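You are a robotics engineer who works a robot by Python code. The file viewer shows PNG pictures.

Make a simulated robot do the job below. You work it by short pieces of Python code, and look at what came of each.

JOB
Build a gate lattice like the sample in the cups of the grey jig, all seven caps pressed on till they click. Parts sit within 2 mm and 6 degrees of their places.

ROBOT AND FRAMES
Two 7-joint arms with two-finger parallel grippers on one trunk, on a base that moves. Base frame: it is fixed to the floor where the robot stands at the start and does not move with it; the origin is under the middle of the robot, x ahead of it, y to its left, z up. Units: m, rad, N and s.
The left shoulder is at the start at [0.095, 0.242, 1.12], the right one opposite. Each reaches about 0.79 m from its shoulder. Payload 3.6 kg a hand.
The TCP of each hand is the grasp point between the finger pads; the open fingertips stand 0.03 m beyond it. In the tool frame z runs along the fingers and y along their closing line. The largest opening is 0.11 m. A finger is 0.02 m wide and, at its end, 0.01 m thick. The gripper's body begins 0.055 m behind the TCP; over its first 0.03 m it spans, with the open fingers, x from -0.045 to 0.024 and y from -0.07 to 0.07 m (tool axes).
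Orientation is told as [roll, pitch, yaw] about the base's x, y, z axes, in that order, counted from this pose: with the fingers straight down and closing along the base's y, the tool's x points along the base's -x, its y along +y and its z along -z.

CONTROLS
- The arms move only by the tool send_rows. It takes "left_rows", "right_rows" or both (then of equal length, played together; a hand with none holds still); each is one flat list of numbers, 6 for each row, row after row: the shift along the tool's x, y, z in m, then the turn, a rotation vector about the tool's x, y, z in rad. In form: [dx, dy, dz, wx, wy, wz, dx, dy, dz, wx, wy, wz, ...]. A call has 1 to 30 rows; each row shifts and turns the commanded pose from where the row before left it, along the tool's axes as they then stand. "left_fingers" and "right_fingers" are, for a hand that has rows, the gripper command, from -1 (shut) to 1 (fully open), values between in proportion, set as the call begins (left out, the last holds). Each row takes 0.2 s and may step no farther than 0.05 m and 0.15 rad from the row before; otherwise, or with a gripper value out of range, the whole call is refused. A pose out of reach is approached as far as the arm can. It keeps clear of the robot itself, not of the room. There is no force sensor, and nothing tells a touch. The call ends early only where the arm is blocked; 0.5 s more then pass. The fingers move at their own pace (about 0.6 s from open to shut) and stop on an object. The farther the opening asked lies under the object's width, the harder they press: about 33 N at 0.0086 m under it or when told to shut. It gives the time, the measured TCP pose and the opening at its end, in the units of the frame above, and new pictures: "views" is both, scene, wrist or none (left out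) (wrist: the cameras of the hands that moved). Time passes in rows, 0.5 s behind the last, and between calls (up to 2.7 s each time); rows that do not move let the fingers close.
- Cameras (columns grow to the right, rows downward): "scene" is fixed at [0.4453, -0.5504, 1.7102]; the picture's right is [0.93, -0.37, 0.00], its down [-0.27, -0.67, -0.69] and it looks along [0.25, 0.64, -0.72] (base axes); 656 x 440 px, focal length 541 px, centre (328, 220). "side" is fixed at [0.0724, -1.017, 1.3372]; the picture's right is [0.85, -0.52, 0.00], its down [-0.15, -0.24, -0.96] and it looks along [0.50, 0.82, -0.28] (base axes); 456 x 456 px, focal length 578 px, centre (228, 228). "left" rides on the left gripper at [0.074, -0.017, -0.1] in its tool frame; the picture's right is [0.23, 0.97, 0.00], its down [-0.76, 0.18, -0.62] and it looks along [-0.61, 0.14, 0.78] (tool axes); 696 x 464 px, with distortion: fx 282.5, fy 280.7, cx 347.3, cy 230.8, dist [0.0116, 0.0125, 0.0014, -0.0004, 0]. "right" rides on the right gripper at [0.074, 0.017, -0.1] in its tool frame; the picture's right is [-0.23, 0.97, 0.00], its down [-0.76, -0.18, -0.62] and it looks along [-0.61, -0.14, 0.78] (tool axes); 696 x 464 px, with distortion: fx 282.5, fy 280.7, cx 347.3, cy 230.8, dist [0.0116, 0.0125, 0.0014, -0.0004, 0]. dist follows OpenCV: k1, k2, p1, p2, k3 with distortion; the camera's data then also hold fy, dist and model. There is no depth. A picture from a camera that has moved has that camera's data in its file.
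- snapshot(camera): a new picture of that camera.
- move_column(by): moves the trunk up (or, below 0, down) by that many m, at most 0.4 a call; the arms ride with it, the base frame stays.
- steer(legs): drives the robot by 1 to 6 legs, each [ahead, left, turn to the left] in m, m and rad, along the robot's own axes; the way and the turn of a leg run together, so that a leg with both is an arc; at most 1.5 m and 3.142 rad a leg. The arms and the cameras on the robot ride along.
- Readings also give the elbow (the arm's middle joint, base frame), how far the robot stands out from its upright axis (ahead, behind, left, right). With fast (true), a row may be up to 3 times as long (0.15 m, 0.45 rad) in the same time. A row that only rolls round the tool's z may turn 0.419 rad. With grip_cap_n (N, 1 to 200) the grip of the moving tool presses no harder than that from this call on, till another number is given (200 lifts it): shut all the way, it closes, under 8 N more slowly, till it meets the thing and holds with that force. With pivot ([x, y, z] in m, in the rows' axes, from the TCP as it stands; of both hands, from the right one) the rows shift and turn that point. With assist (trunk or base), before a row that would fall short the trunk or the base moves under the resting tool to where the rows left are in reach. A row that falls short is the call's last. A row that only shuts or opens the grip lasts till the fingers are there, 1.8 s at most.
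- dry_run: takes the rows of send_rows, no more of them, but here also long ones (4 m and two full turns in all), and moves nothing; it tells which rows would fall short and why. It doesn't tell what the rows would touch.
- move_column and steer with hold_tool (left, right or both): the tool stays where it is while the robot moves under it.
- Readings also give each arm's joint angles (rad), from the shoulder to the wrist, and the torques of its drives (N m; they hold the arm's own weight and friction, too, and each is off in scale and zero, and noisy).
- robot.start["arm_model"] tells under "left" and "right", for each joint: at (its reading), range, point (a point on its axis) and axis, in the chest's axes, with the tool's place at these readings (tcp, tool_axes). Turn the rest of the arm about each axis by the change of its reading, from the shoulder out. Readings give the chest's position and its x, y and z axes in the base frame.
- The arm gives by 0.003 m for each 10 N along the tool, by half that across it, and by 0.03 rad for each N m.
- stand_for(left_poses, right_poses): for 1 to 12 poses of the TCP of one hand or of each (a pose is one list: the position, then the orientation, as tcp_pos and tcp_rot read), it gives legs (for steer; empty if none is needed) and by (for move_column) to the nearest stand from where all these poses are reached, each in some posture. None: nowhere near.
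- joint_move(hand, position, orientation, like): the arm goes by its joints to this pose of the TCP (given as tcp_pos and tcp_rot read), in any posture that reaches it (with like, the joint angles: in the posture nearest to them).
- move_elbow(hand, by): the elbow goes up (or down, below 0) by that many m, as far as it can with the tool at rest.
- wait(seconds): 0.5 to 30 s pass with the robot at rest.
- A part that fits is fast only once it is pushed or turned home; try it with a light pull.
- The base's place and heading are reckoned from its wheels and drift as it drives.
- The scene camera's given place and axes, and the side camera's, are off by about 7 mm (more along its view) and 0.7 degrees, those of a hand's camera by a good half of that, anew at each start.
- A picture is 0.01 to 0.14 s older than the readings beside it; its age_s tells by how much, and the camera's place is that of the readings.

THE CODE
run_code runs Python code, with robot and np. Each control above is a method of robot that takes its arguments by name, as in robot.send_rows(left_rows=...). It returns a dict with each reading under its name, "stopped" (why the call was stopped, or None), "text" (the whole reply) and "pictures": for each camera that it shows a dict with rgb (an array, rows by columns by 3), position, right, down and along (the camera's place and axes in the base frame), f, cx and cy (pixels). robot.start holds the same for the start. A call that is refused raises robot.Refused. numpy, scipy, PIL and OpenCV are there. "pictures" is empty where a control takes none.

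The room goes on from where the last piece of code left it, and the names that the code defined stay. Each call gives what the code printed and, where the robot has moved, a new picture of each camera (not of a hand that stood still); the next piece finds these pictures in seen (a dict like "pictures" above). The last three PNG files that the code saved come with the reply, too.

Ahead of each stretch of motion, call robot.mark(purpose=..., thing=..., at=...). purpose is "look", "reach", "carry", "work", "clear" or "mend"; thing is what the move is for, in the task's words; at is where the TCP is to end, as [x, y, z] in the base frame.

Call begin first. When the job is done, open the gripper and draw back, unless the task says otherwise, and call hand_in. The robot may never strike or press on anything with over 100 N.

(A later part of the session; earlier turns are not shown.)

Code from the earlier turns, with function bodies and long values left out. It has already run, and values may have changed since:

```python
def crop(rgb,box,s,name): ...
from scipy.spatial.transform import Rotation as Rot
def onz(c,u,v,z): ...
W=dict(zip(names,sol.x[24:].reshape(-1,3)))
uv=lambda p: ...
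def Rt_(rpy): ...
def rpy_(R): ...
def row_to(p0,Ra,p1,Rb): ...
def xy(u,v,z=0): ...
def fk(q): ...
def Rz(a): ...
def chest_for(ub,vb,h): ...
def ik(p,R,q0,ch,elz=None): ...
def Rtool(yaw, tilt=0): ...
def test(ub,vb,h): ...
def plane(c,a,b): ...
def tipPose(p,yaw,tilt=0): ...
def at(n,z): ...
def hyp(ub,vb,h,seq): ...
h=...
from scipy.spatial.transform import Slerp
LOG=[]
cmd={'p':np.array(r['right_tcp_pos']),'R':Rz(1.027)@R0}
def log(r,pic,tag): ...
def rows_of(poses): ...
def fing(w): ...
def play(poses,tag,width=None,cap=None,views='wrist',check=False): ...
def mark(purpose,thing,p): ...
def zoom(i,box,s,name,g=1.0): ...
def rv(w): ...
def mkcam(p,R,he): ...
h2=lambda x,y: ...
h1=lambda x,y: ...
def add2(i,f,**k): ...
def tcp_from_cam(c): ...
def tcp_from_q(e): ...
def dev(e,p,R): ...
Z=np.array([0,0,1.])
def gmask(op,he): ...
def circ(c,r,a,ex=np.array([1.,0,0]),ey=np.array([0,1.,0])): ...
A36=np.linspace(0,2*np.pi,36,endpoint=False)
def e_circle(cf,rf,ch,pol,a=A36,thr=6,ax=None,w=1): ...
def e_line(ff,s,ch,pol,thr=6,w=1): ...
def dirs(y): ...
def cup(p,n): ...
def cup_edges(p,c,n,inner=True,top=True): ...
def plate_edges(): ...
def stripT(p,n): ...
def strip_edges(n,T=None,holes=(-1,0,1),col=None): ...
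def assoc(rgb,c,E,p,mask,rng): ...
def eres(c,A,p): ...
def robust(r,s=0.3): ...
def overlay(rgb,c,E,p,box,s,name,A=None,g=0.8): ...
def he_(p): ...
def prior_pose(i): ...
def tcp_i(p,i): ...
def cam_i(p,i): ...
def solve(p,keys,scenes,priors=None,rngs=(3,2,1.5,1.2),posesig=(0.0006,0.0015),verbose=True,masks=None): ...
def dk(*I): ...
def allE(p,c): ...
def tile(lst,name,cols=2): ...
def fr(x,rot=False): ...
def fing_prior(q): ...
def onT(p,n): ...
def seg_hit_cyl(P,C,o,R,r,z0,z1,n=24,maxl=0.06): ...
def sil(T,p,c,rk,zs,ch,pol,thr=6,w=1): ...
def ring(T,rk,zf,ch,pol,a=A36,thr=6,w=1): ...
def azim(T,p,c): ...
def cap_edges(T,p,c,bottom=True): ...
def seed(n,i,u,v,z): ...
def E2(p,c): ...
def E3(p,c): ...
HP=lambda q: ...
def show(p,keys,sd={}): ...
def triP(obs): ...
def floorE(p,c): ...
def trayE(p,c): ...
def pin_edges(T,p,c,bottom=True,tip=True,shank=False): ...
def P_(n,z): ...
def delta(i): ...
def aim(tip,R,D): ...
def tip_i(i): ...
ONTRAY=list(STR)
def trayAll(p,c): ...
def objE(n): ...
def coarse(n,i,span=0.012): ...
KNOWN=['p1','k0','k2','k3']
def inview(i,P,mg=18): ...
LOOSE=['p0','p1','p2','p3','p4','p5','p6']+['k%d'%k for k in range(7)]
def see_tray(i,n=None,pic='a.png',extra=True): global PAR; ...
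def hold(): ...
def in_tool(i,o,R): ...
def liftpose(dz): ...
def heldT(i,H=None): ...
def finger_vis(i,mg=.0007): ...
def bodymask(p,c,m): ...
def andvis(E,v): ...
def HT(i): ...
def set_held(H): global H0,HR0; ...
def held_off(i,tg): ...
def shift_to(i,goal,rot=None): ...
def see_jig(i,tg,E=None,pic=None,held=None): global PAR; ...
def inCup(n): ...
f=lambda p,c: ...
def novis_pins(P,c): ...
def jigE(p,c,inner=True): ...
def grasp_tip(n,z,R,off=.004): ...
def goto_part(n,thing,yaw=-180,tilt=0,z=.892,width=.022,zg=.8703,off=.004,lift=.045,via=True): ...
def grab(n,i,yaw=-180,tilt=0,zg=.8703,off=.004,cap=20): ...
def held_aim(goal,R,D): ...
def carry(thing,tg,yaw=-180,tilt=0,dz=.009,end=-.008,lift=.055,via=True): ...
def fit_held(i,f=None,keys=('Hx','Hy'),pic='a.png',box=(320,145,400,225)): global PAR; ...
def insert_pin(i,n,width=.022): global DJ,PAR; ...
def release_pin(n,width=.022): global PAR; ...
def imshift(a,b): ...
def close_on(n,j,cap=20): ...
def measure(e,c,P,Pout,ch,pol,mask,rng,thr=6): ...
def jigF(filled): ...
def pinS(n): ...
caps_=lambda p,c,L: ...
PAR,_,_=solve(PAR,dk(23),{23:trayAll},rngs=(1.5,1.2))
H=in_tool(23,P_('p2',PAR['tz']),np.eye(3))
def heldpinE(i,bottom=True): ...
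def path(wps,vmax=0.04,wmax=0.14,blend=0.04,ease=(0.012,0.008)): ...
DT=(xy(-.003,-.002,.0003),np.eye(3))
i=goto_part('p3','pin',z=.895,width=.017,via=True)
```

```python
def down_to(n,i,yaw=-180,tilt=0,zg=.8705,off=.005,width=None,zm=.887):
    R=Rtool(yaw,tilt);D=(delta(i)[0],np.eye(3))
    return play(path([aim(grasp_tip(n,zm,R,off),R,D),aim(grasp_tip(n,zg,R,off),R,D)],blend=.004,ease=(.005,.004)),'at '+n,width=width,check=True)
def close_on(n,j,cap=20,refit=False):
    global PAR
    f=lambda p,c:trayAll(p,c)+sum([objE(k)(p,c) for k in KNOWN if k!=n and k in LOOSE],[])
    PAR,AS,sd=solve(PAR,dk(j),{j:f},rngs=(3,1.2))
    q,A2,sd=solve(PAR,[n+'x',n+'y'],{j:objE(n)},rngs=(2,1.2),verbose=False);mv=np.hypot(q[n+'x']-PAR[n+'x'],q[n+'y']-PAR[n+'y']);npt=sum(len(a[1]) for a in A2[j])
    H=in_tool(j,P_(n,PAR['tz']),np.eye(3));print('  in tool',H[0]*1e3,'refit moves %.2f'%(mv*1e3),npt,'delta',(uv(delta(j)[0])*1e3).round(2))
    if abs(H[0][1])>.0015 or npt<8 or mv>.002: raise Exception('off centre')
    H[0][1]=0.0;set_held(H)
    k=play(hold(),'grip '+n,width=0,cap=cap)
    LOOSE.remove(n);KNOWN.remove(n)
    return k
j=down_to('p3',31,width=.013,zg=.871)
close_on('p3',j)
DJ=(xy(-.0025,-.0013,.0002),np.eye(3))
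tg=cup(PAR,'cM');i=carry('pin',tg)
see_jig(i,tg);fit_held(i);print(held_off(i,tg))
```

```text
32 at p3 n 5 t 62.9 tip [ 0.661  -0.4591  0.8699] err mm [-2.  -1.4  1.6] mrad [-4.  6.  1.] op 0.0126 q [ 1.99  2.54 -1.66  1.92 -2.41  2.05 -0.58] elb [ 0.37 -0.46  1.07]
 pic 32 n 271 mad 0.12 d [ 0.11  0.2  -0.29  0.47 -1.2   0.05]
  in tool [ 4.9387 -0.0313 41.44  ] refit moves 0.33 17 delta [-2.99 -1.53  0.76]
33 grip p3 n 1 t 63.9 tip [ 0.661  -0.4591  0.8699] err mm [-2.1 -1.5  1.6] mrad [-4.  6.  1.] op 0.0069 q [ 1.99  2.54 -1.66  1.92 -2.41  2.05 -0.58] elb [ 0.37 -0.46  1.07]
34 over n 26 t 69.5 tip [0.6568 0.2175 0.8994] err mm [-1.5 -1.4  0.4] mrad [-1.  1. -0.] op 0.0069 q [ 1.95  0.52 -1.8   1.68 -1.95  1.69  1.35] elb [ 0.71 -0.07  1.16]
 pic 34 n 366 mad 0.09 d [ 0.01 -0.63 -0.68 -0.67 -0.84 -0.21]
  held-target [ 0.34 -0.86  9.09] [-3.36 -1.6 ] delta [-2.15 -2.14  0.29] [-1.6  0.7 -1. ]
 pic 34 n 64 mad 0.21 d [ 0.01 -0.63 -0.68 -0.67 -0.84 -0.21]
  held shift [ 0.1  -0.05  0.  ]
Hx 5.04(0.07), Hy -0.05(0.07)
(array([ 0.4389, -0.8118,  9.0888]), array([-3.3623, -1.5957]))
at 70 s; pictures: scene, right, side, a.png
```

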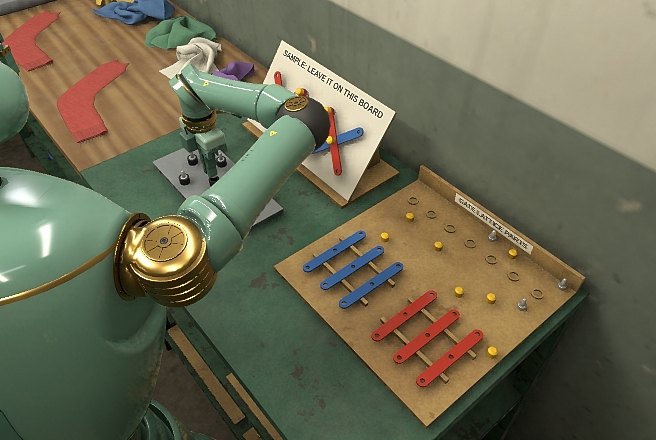

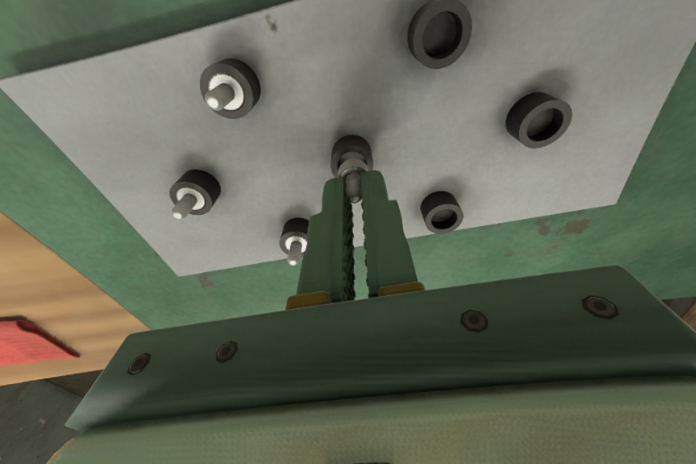

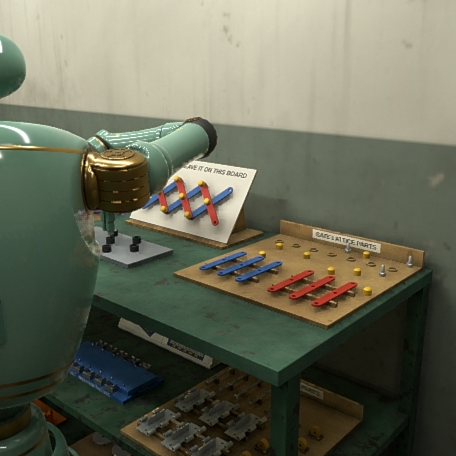

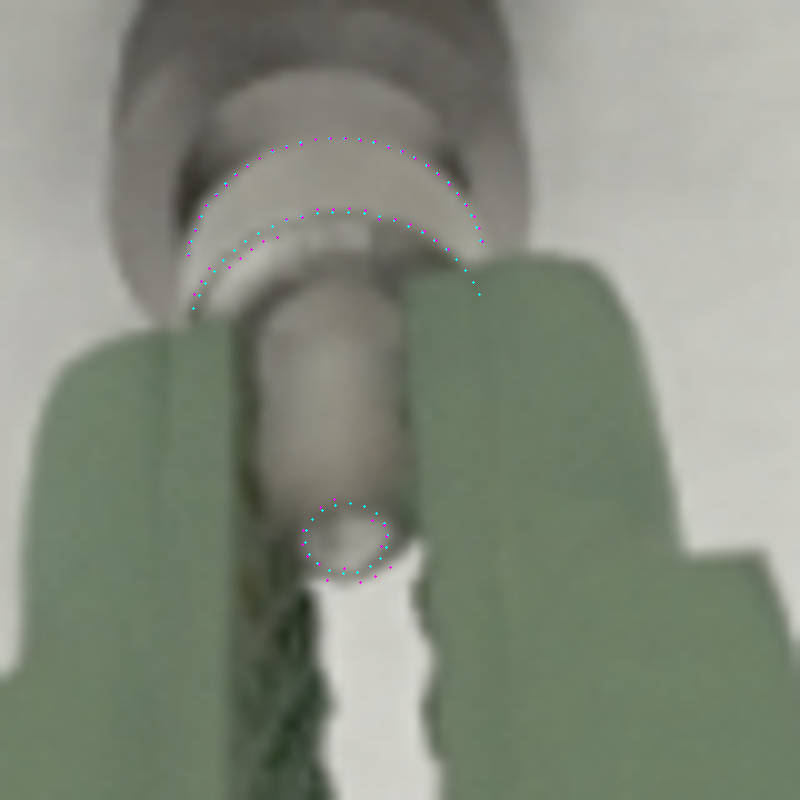

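```python
i=insert_pin(34,'cM')
VIA=xy(.74,-.09,.94)
for n in ['p4','p5','p6','k5','k6']: PAR[n+'x'],PAR[n+'y']=W[n][:2]+[.0045,-.0068]
try:
    i=goto_part('p4','pin',z=.895,width=.02)
    see_tray(i,'p4',pic='c.png')
except Exception as e: print(e)
```

```text
35 rim cM n 3 t 70.7 tip [0.6563 0.2183 0.8921] err mm [-1.7 -1.6  1.3] mrad [-1.  2. -0.] op 0.0069 q [ 1.93  0.51 -1.81  1.68 -1.96  1.68  1.36] elb [ 0.71 -0.06  1.16]
 pic 35 n 361 mad 0.10 d [ 0.36 -0.53 -0.29 -0.66 -0.22 -0.12]
  held-target [-0.44  0.01  1.81] [-3.04 -1.41] delta [-2.59 -2.12  0.3 ] [-1.8  1.  -1. ]
36 trim cM n 1 t 71.0 tip [0.6568 0.2183 0.8914] err mm [-2.1 -1.6  2. ] mrad [-1.  2. -0.] op 0.0069 q [ 1.93  0.51 -1.81  1.68 -1.96  1.68  1.36] elb [ 0.71 -0.06  1.16]
 pic 36 n 362 mad 0.11 d [ 0.36 -0.51 -0.22 -0.63 -0.13 -0.13]
  held-target [-0.38  0.04  1.88] [-2.99 -1.53] delta [-2.97 -2.09  1.08] [-1.7  1.1 -1.1]
37 trim cM n 1 t 71.5 tip [0.6571 0.2182 0.8904] err mm [-3.3 -2.   1.6] mrad [-1.  2. -0.] op 0.0069 q [ 1.93  0.51 -1.81  1.68 -1.96  1.67  1.36] elb [ 0.71 -0.06  1.16]
 pic 37 n 355 mad 0.10 d [ 0.29  0.18 -0.13  0.58 -0.46  0.13]
  held-target [0.07 0.45 0.75] [-3.04 -1.42] delta [-2.9  -1.63  0.93] [-1.8  1.  -1.1]
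38 trim cM n 1 t 72.1 tip [0.6571 0.2178 0.8904] err mm [-1.9 -0.9  0.4] mrad [-1.  2. -0.] op 0.0069 q [ 1.93  0.52 -1.81  1.68 -1.96  1.68  1.36] elb [ 0.71 -0.06  1.16]
 pic 38 n 357 mad 0.11 d [ 0.15 -0.5   0.74  0.05 -0.77 -0.66]
  held-target [ 0.04 -0.34  0.6 ] [-2.83 -1.42] delta [-2.86 -1.97  0.84] [-1.8  1.2 -0.9]
39 into cM n 2 t 72.8 tip [0.657  0.2181 0.887 ] err mm [-2.4 -1.  -1.2] mrad [ 1.  2. -0.] op 0.0069 q [ 1.92  0.51 -1.81  1.68 -1.96  1.67  1.37] elb [ 0.71 -0.06  1.16]
 pic 39 n 344 mad 0.09 d [ 0.24 -0.82  1.08 -0.72  0.11  0.16]
  held-target [-0.04 -0.07 -3.37] [-3.41 -2.38] delta [-2.9  -2.06  0.26] [-0.8  0.6 -0.3]
  slip 0.5517693552765434
40 seat cM n 3 t 73.6 tip [0.6571 0.2182 0.8828] err mm [-2.  -1.3  2.9] mrad [-1.  3.  1.] op 0.0069 q [ 1.92  0.52 -1.81  1.68 -1.97  1.66  1.37] elb [ 0.71 -0.06  1.16]
 pic 40 n 342 mad 0.10 d [ 0.55 -0.62 -0.99 -1.08 -0.12 -0.47]
  held-target [ 0.02 -0.05 -6.82] [-0.87 -2.59] delta [-2.85 -2.11  0.96] [-0.6  3.2  0. ]
41 open n 1 t 74.4 tip [0.6571 0.2182 0.8828] err mm [-3.  -2.1  0.4] mrad [-1.  3.  1.] op 0.0218 q [ 1.92  0.52 -1.81  1.68 -1.97  1.66  1.37] elb [ 0.71 -0.06  1.16]
 pic 41 n 302 mad 0.11 d [ 0.4  -1.1  -0.89  0.14  0.76  0.59]
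  held-target [ 0.47 -0.9  -7.55] [-1.28 -2.91] delta [-2.41 -2.97  0.23] [-0.3  2.8  0.4]
 pic 41 n 39 mad 0.40 d [ 0.4  -1.1  -0.89  0.14  0.76  0.59]
cMpx 0.10(0.10), cMpy -0.11(0.08)
42 above p4 n 26 t 79.8 tip [ 0.9191 -0.4396  0.8947] err mm [-0.8 -0.7 -0.1] mrad [-1.  5.  1.] op 0.02 q [ 2.05  1.61 -1.81  0.76 -2.21  1.92 -0.75] elb [ 0.64 -0.38  1.11]
 pic 42 n 299 mad 0.18 d [ 0.24 -1.25  0.09 -0.36  0.69 -0.22]
   p4 score 28 at [ 0.9215 -0.4411] moved [1.35 0.57] n 39
  tip - part [-4.31 -1.02 35.09] delta [-1.96 -2.45 -0.41] [-0.7  5.3 -0.1]
at 80 s; pictures: scene, right, side, a.png, b.png, c.png
```

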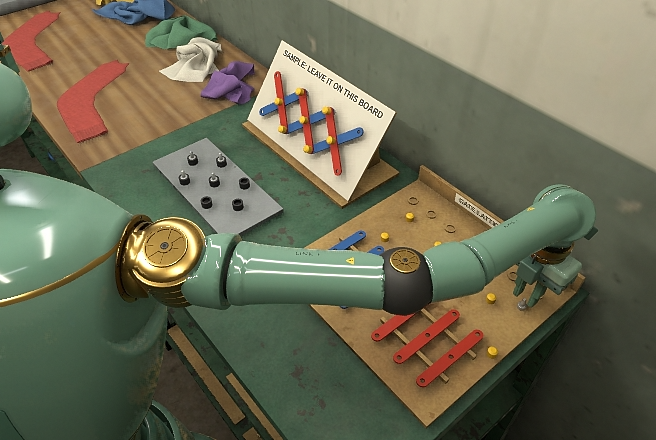

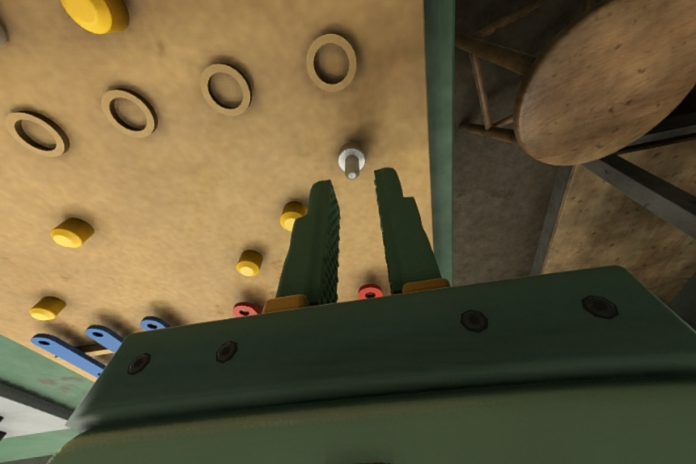

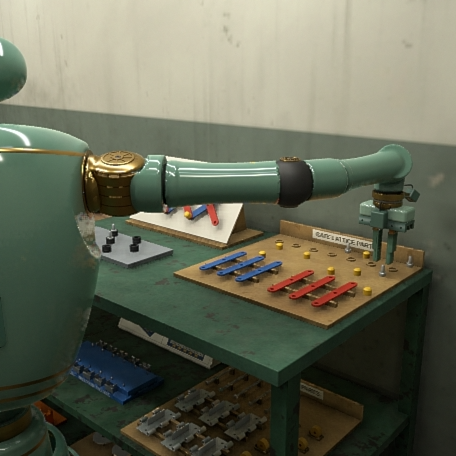

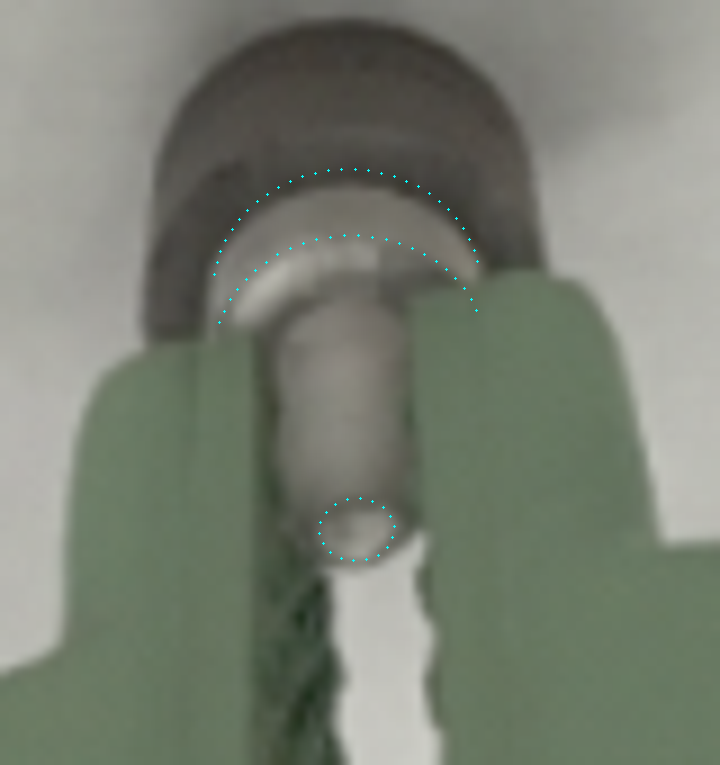

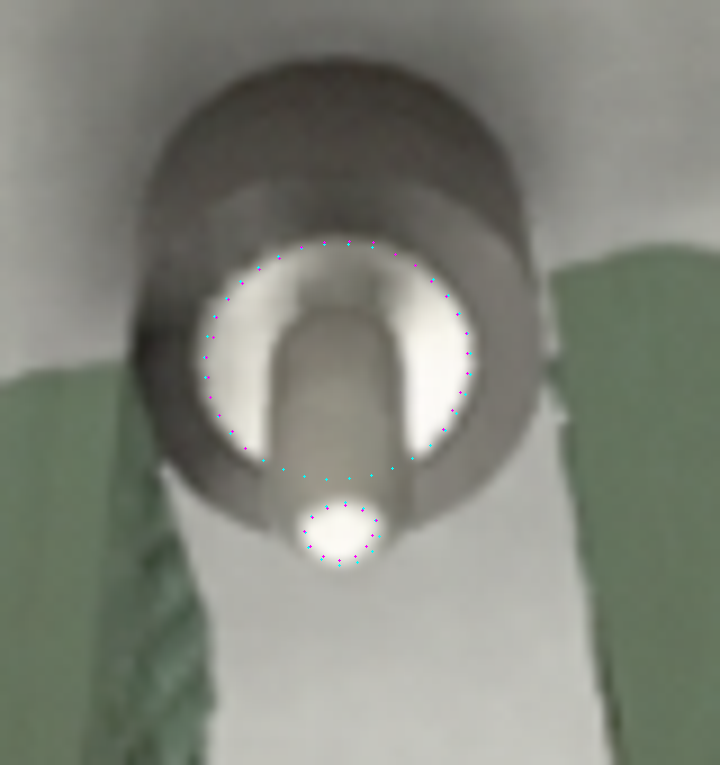

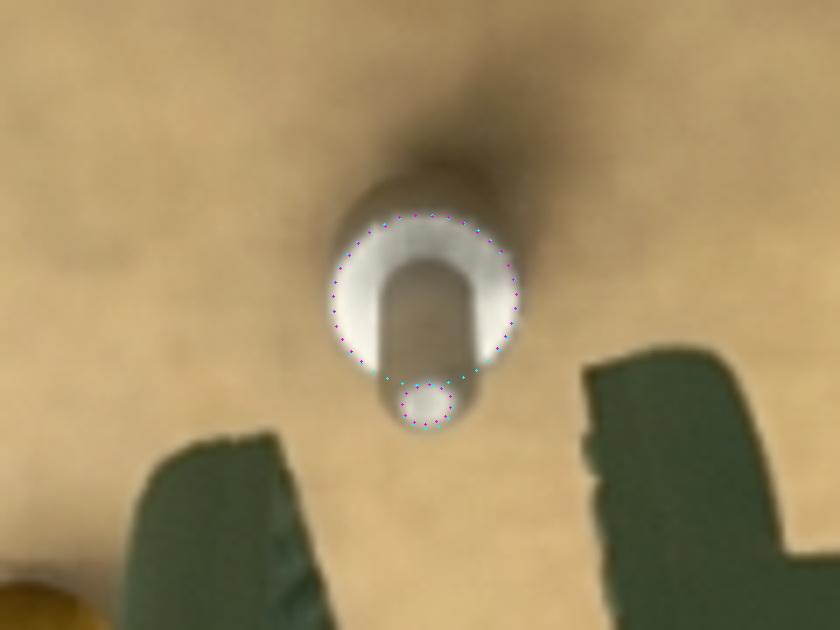

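```python
_path=path
def path(wps,**k):
    o=_path(wps,**k)
    return o if len(o)>1 else o+o
def nest(p,k):
    a,b=dirs(p['ta']); return np.array([p['nx'],p['ny'],p['nz']])-k*p['ns']*b
def nestE(p,c):
    E=[]
    for k in range(7):
        E+=[e_circle(lambda p,k=k:nest(p,k),lambda p:p['nro'],'lum',1,thr=3,w=.7),e_circle(lambda p,k=k:nest(p,k),lambda p:p['nri'],'lum',-1,thr=3,w=.7)]
    return E
z=.8615
a=onz(cam_i(PAR,5),166,56,z);b=onz(cam_i(PAR,42),331.5,62.5,z);print(uv(a),uv(b),uv(onz(cam_i(PAR,5),277,28,z)),uv(onz(cam_i(PAR,42),226,89,z)))
PAR.update(nx=a[0],ny=a[1],nz=z,ns=np.linalg.norm(a-b)/6,nro=.0125,nri=.0087)
def trayK(p,c,ex=None): return trayAll(p,c)+nestE(p,c)+sum([objE(k)(p,c) for k in KNOWN if k!=ex and k in LOOSE],[])
f=lambda p,c:trayK(p,c,'p4')
kk=['nx','ny','nz','ns','nro','nri']
PAR,AS,sd=solve(PAR,kk+dk(4,5,42),{4:f,5:f,42:f},rngs=(3,2,1.2));show(PAR,kk,sd)
overlay(LOG[42]['pic']['rgb'],cam_i(PAR,42),f(PAR,cam_i(PAR,42)),PAR,(0,0,400,360),3.5,'a.png',AS[42]);
```

```text
[ 0.9734 -0.1121  0.8615] [ 0.9709 -0.4422  0.8615] [ 0.9723 -0.1661  0.8615] [ 0.9715 -0.3873  0.8615]
 pic 4 n 414 mad 0.11 d [ 0.26 -0.42 -0.39 -1.35  1.36 -0.42]
 pic 5 n 473 mad 0.11 d [ 0.36 -0.06 -0.57  0.38  0.09  0.05]
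 pic 42 n 587 mad 0.12 d [ 0.13 -1.24  0.04 -0.06  0.39 -0.26]
nx 962.45(0.05), ny 179.41(0.08), nz 862.74(0.11), ns 55.01(0.02), nro 11.93(0.02), nri 8.56(0.02)
at 80 s; pictures: a.png
```

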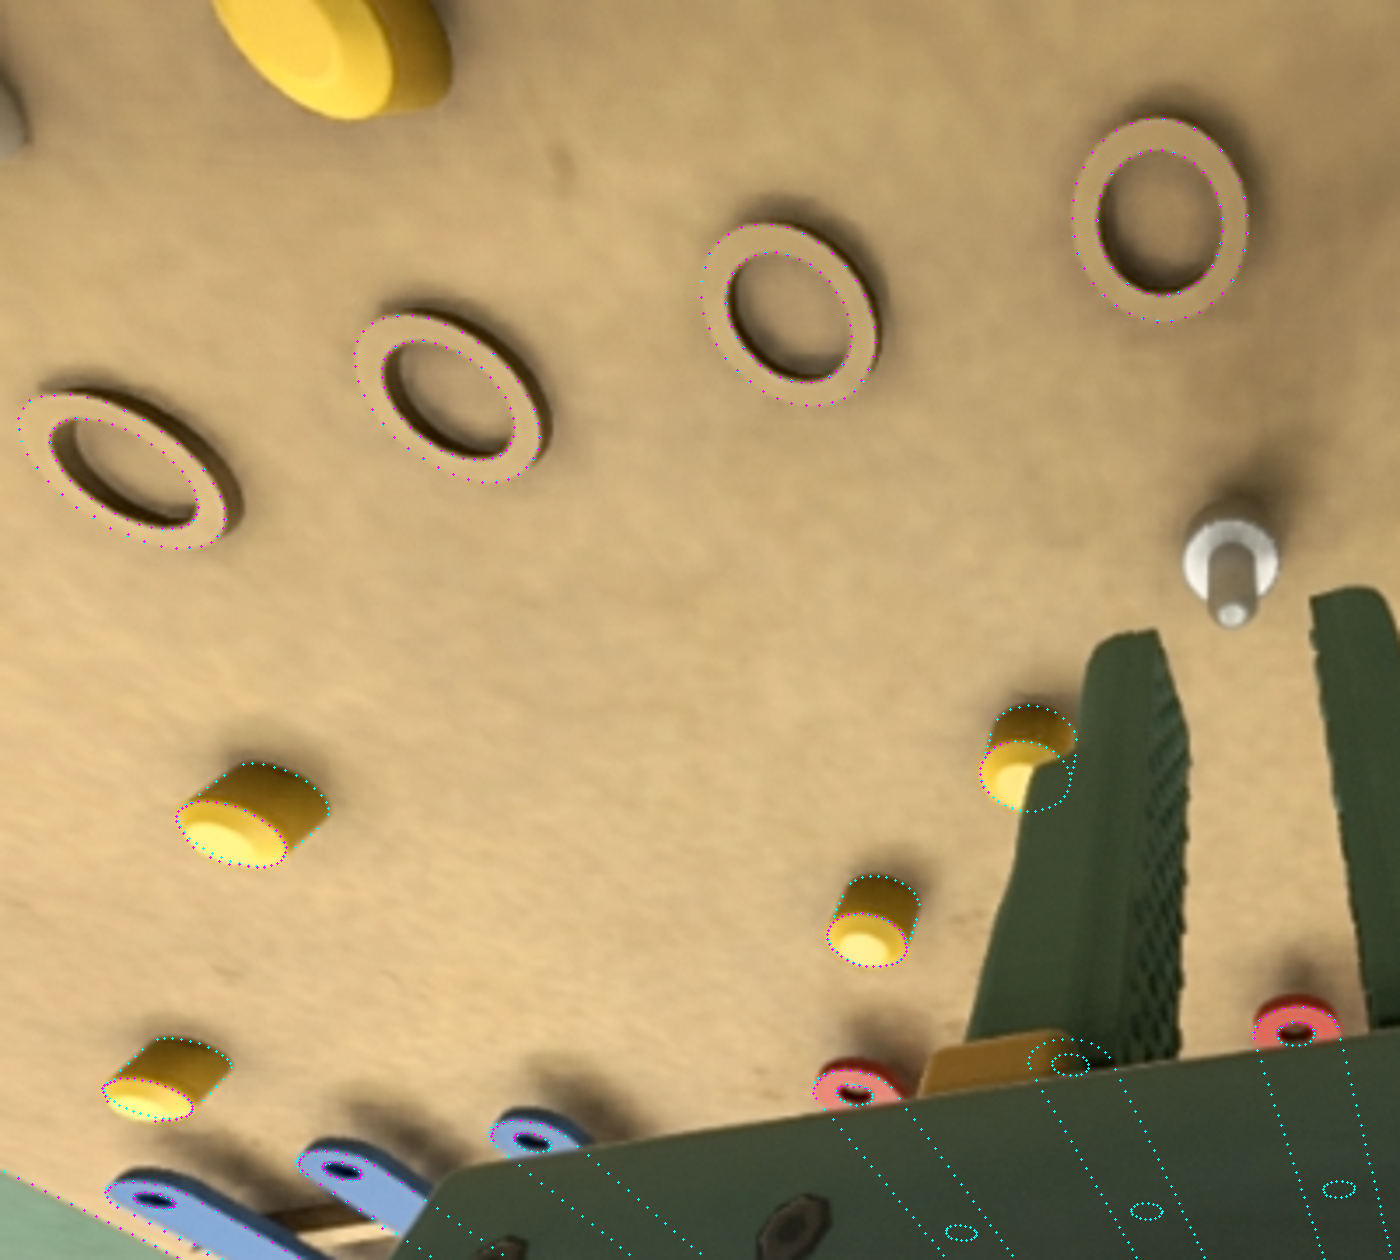

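```python
def trayAll(p,c): return sum([strip_edges(n) for n in ONTRAY],[])+trayE(p,c)+nestE(p,c)
def trayK(p,c,ex=None): return trayAll(p,c)+sum([objE(k)(p,c) for k in KNOWN if k!=ex and k in LOOSE],[])
see_tray(42,'p4',None)
j=down_to('p4',42)
close_on('p4',j)
DJ=(xy(-.0026,-.002,.0005),np.eye(3))
tg=cup(PAR,'cFR');i=carry('pin',tg)
see_jig(i,tg);fit_held(i);print(held_off(i,tg))
```

```text
pic 42 n 587 mad 0.12 d [ 0.13 -1.24  0.04 -0.06  0.39 -0.26]
   p4 score 27 at [ 0.9214 -0.441 ] moved [-0.07  0.05] n 39
  tip - part [-4.34 -1.02 35.04] delta [-2.06 -2.4  -0.46] [-0.5  5.  -0.1]
43 at p4 n 5 t 81.1 tip [ 0.9185 -0.4386  0.871 ] err mm [-2.8 -1.3  0.3] mrad [-3.  3.  1.] op 0.02 q [ 2.    1.61 -1.88  0.77 -2.08  1.81 -0.68] elb [ 0.64 -0.38  1.11]
 pic 43 n 452 mad 0.12 d [ 0.91 -0.33 -0.55  0.29  1.36  0.82]
  in tool [ 5.6312  0.3161 41.1449] refit moves 0.29 37 delta [-2.65 -2.07 -0.59]
44 grip p4 n 1 t 82.1 tip [ 0.9185 -0.4386  0.871 ] err mm [-2.5 -1.   0.7] mrad [-3.  5.  1.] op 0.0069 q [ 1.99  1.61 -1.88  0.78 -2.08  1.81 -0.68] elb [ 0.64 -0.38  1.11]
45 over n 25 t 87.7 tip [0.7054 0.1684 0.8988] err mm [-2.7 -0.2 -0.6] mrad [-2. -0.  3.] op 0.0069 q [ 1.96  0.7  -1.78  1.74 -2.    1.74  1.21] elb [ 0.72 -0.12  1.15]
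 pic 45 n 280 mad 0.09 d [ 0.33 -0.54  0.81  0.38  0.37 -1.05]
  held-target [-0.32  1.02  8.34] [-3.52  0.18] delta [-2.92 -0.96 -0.15] [-2.   0.2 -0.2]
 pic 45 n 59 mad 0.24 d [ 0.33 -0.54  0.81  0.38  0.37 -1.05]
  held shift [-0.16 -0.06  0.  ]
Hx 5.47(0.08), Hy -0.06(0.08)
(array([-0.478 ,  1.0812,  8.3437]), array([-3.5235,  0.1821]))
at 88 s; pictures: scene, right, side, a.png
```

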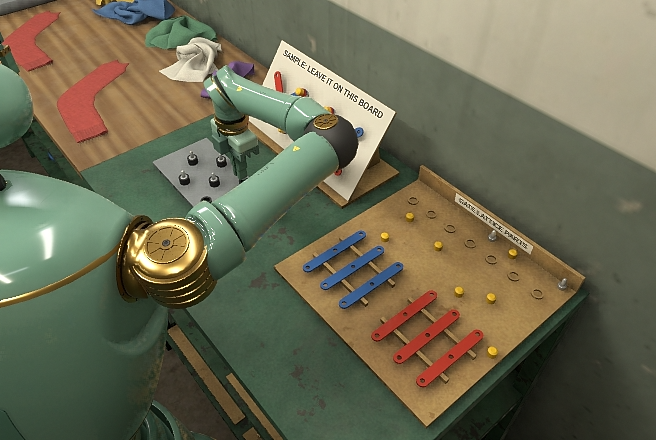

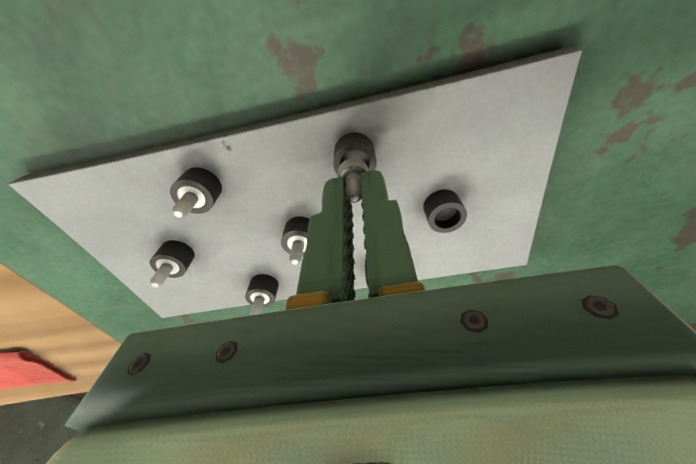

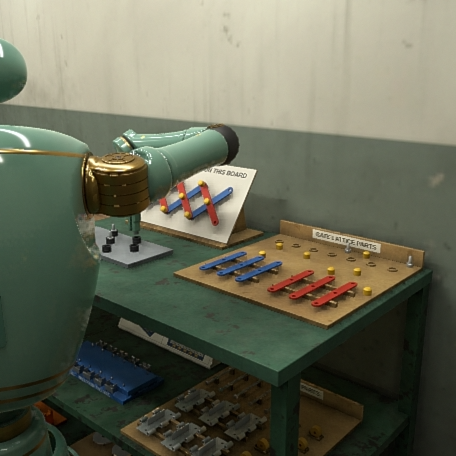

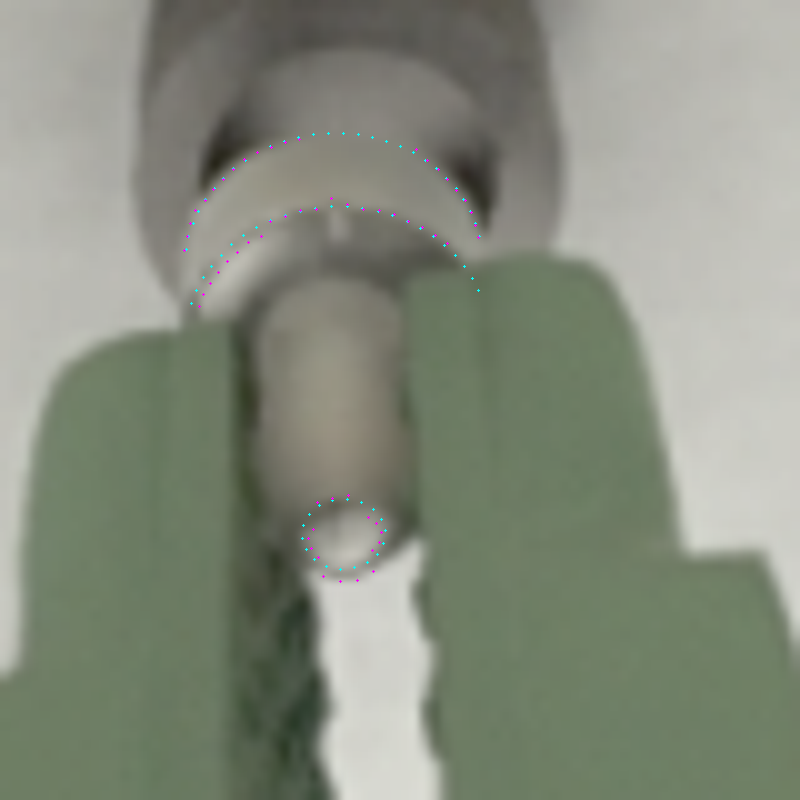

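```python
def insert_pin(i,n,width=.022,g=.75):
    global PAR,DJ
    tg=cup(PAR,n);o=HT(i)(PAR)[0]-tg;o[2]=0
    i=play(path([shift_to(i,tg+(1-g)*o+Z*.004),shift_to(i,tg+(1-g)*o+Z*.0018)],blend=.002,ease=(.004,.003)),'rim '+n);see_jig(i,tg)
    for k in range(3):
        o=held_off(i,tg)[0]
        if np.hypot(o[0],o[1])<.36: break
        i=play(path([shift_to(i,tg+Z*(.0012-.0002*k))]),'trim '+n);see_jig(i,tg)
    DJ=(delta(i)[0],np.eye(3))
    i=play(path([shift_to(i,tg-Z*.003)],ease=(.004,.004)),'into '+n);see_jig(i,tg,pic='a.png')
    o=held_off(i,tg)[0]
    q,_,_=solve(PAR,['Hx','Hy'],{i:heldpinE(i,False)},rngs=(2,1.2),masks={i:bodymask},verbose=False);sl=np.hypot(q['Hx']-PAR['Hx'],q['Hy']-PAR['Hy']);print('  slip',sl*1e3)
    if o[2]>-1.9 or sl>.0008: raise Exception('not entering')
    i=play(path([shift_to(i,tg-Z*.0076)],ease=(.004,.004)),'seat '+n);see_jig(i,tg)
    return release_pin(n,width)
i=insert_pin(45,'cFR')
R=Rtool(-180,30);print(uv(P_('p6',0)),uv(P_('p5',0)))
mark('reach','pin',aim(P_('p6',.8737),R,DT)[0])
h=P_('p6',.8737)-R[:,2]*.045
i=play(path([liftpose(.045),aim(VIA,Rtool(-180,12),DT),aim(h-R[:,2]*.03,R,DT),aim(h,R,DT)],blend=.025,ease=(.008,.005)),'above p6',width=.02,check=True)
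```

```text
46 rim cFR n 3 t 88.4 tip [0.7058 0.1676 0.8922] err mm [-3.6 -0.7 -0.1] mrad [-2. -0.  3.] op 0.0069 q [ 1.94  0.7  -1.78  1.75 -2.    1.73  1.22] elb [ 0.73 -0.12  1.15]
 pic 46 n 277 mad 0.09 d [ 0.56 -0.14  0.91  0.41  0.77 -2.19]
  held-target [-0.35 -0.41  2.39] [-3.68  0.47] delta [-3.15 -1.63  0.44] [-2.3  0.1 -0.1]
47 trim cFR n 2 t 89.2 tip [0.7061 0.168  0.8911] err mm [-1.1  0.1  0.7] mrad [-2. -0.  3.] op 0.0069 q [ 1.94  0.7  -1.78  1.74 -2.    1.73  1.22] elb [ 0.73 -0.12  1.15]
 pic 47 n 257 mad 0.09 d [-0.36 -1.24 -1.11  0.16 -0.38 -1.43]
  held-target [-0.08  0.09  0.12] [-3.67  0.4 ] delta [-3.23 -1.54 -0.64] [-2.3  0.1 -0.2]
48 into cFR n 2 t 89.6 tip [0.7062 0.1679 0.8879] err mm [-2.6 -1.5  0.6] mrad [-2. -0.  3.] op 0.0069 q [ 1.93  0.7  -1.78  1.74 -2.01  1.72  1.22] elb [ 0.73 -0.12  1.15]
 pic 48 n 243 mad 0.10 d [ 0.58 -0.09  0.21  0.78 -0.17 -1.37]
  held-target [-0.07  0.17 -1.79] [-3.95  0.09] delta [-3.3  -1.38  0.56] [-1.9 -0.2 -0. ]
  slip 0.5963180462163544
Traceback (most recent call last):
  File "code48", line 17, in <module>
    i=insert_pin(45,'cFR')
  File "code48", line 14, in insert_pin
    if o[2]>-1.9 or sl>.0008: raise Exception('not entering')
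                              ^^^^^^^^^^^^^^^^^^^^^^^^^^^^^^^
Exception: not entering
at 90 s; pictures: scene, right, side, a.png
```

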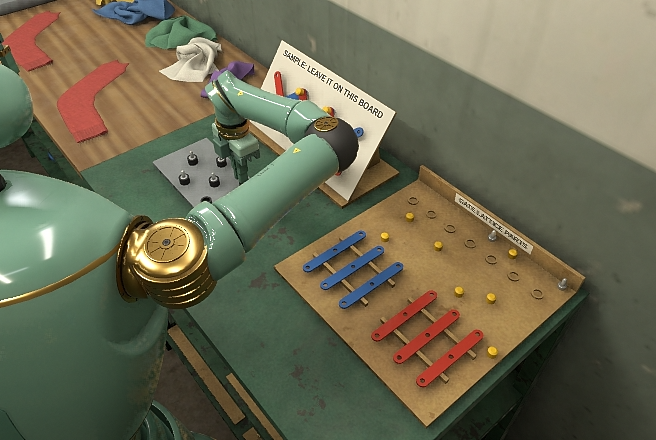

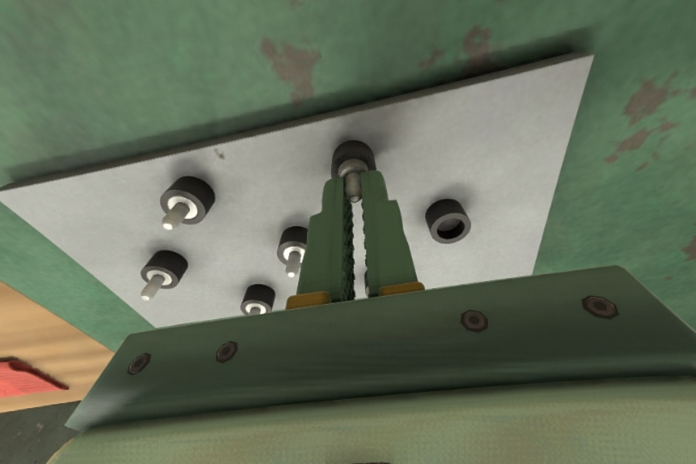

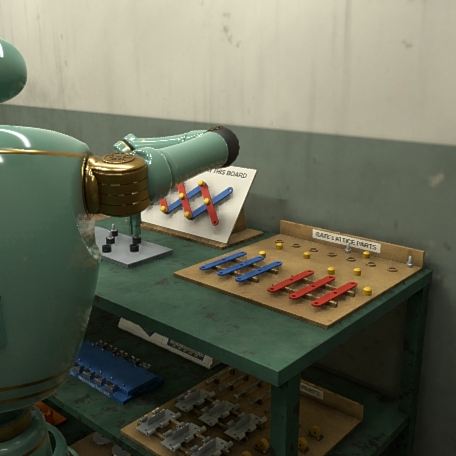

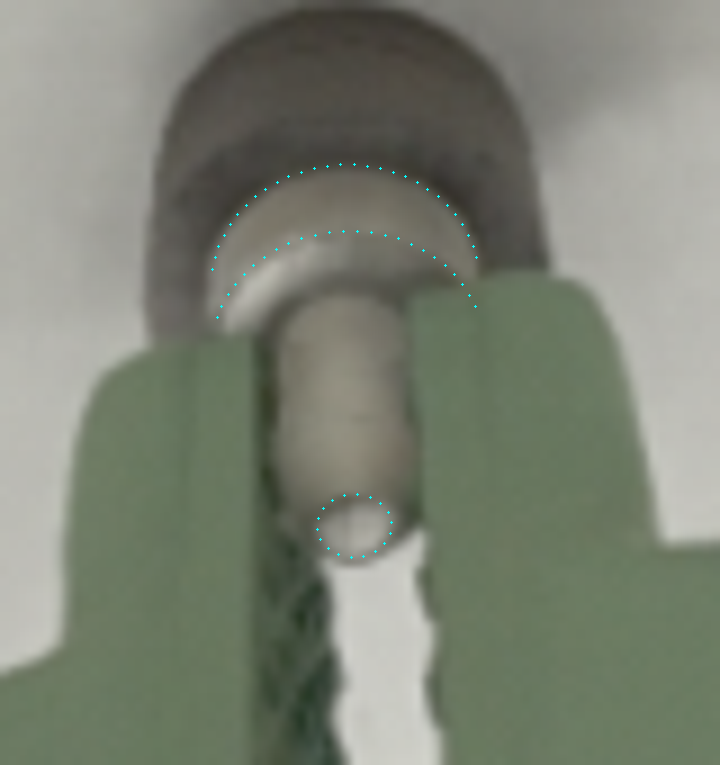

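```python
print(imshift(LOG[48]['pic']['rgb'],seen['right']['rgb']),LOG[48]['tau'],LOG[47]['tau'])
tg=cup(PAR,'cFR')
i=play(path([shift_to(48,tg-Z*.0072)],ease=(.004,.004)),'seat cFR');see_jig(i,tg)
assert held_off(i,tg)[0][2]<-6
i=release_pin('cFR')
R=Rtool(-180,30);print(uv(P_('p6',0)),uv(P_('p5',0)))
mark('reach','pin',aim(P_('p6',.8737),R,DT)[0])
h=P_('p6',.8737)-R[:,2]*.045
i=play(path([liftpose(.045),aim(VIA,Rtool(-180,12),DT),aim(h-R[:,2]*.03,R,DT),aim(h,R,DT)],blend=.025,ease=(.008,.005)),'above p6',width=.02,check=True)
```

```text
[ 0.003  -0.0012] [14.71 -0.04  6.59 -0.16 -0.18 -0.12  0.05] [15.14 -1.03  6.38 -0.47  0.01  0.01 -0.02]
49 seat cFR n 3 t 90.5 tip [0.7063 0.1677 0.8825] err mm [-2.6 -0.8  0.2] mrad [-2. -0.  3.] op 0.0069 q [ 1.92  0.7  -1.79  1.74 -2.01  1.72  1.23] elb [ 0.72 -0.12  1.14]
 pic 49 n 236 mad 0.08 d [ 0.29 -0.45  0.19  0.14 -0.24 -1.98]
  held-target [ 0.   -0.02 -7.  ] [-3.69  0.41] delta [-3.3  -1.39  0.76] [-2.3  0.1 -0.5]
50 open n 1 t 91.1 tip [0.7063 0.1677 0.8825] err mm [-2.4 -0.8  0.1] mrad [-2.  2.  3.] op 0.0217 q [ 1.92  0.7  -1.79  1.74 -2.01  1.72  1.23] elb [ 0.72 -0.12  1.14]
 pic 50 n 204 mad 0.08 d [ 0.27 -0.52 -0.23  0.15 -0.41 -1.49]
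  held-target [ 0.13 -0.08 -7.52] [-2.7   0.63] delta [-3.16 -1.45  0.25] [-2.5  1.1  0. ]
 pic 50 n 39 mad 0.40 d [ 0.27 -0.52 -0.23  0.15 -0.41 -1.49]
cFRpx 0.39(0.09), cFRpy -0.06(0.08)
[ 1.0131 -0.297   0.    ] [ 1.0169 -0.4623  0.    ]
51 above p6 n 22 t 96.0 tip [ 0.9936 -0.295   0.9124] err mm [-2.3 -2.4  0.3] mrad [-4.  1. -1.] op 0.0201 q [ 2.32  1.74 -2.03  1.46 -2.3   1.38  0.12] elb [ 0.61 -0.4   1.09]
at 96 s; pictures: scene, right, side, b.png
```

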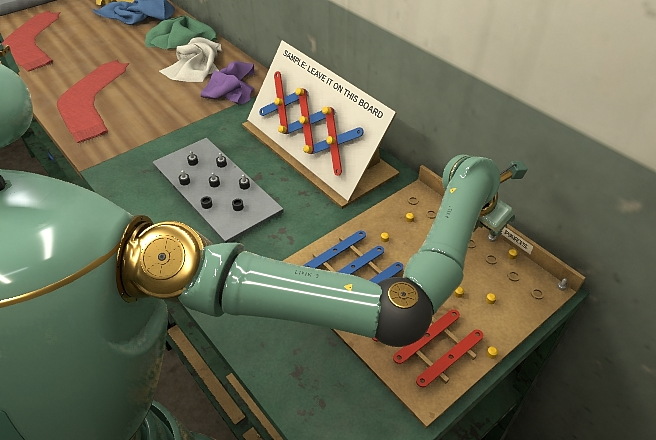

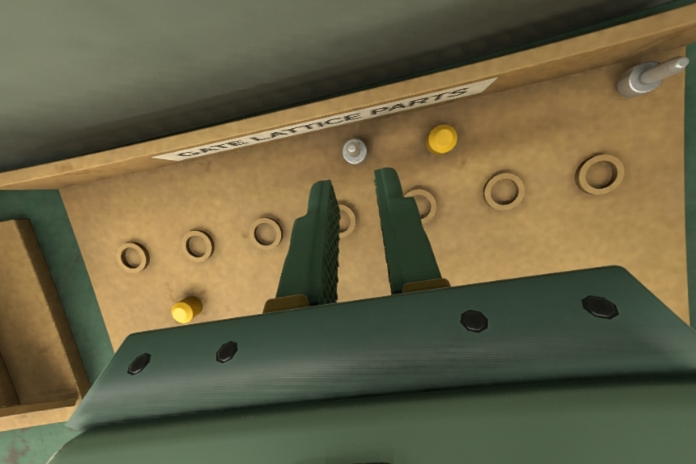

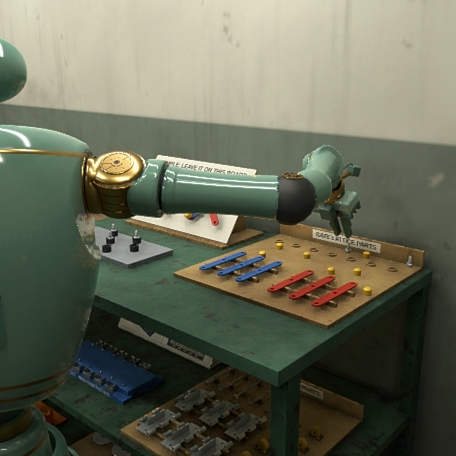

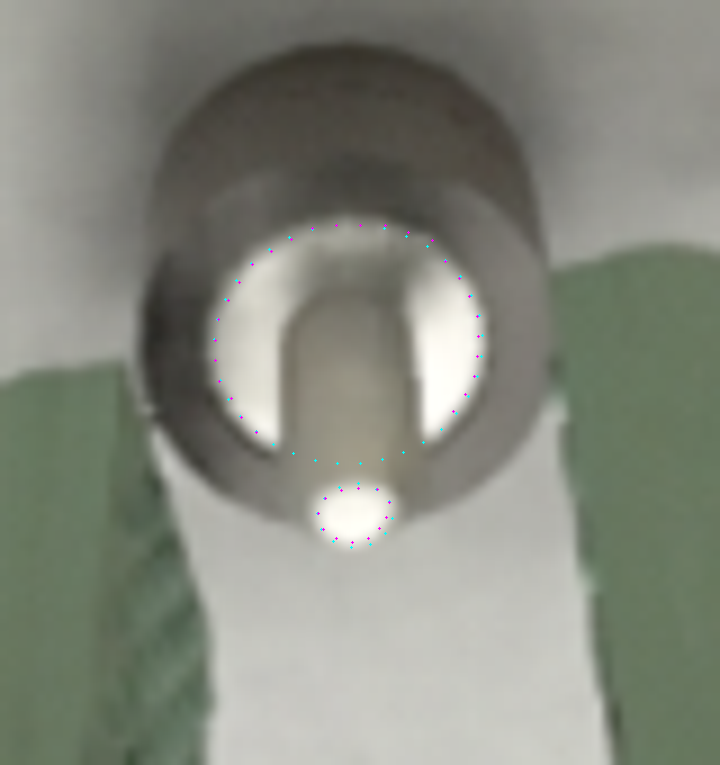

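```python
i=51
PAR,AS,sd=solve(PAR,dk(i),{i:trayK},rngs=(6,4,2,1.2),posesig=(.003,.002))
see_tray(i,'p6')
c=cam_i(PAR,i)
overlay(LOG[i]['pic']['rgb'],c,trayK(PAR,c),PAR,(300,0,696,230),4,'b.png');
print(uv(c['position']))
crop(seen['side']['rgb'],(290,130,400,270),7,'c.png')
```

```text
pic 51 n 458 mad 0.08 d [-0.59 -0.64 -0.41 -0.11 -0.19  1.18]
 pic 51 n 459 mad 0.08 d [-0.58 -0.62 -0.41 -0.25  0.04  1.18]
   p5 score 28 at [ 1.0195 -0.462 ] moved [2.62 0.36] n 41
   p6 score 40 at [ 1.0151 -0.2973] moved [ 1.94 -0.25] n 42
   k6 score 40 at [ 1.0109 -0.3523] moved [ 0.95 -1.67] n 36
  tip - part [-25.15   0.11  53.42] delta [-3.7  -2.15  0.25] [-3.5  0.6 -0.5]
[ 0.9918 -0.3094  1.0573]
at 96 s; pictures: a.png, b.png, c.png
```

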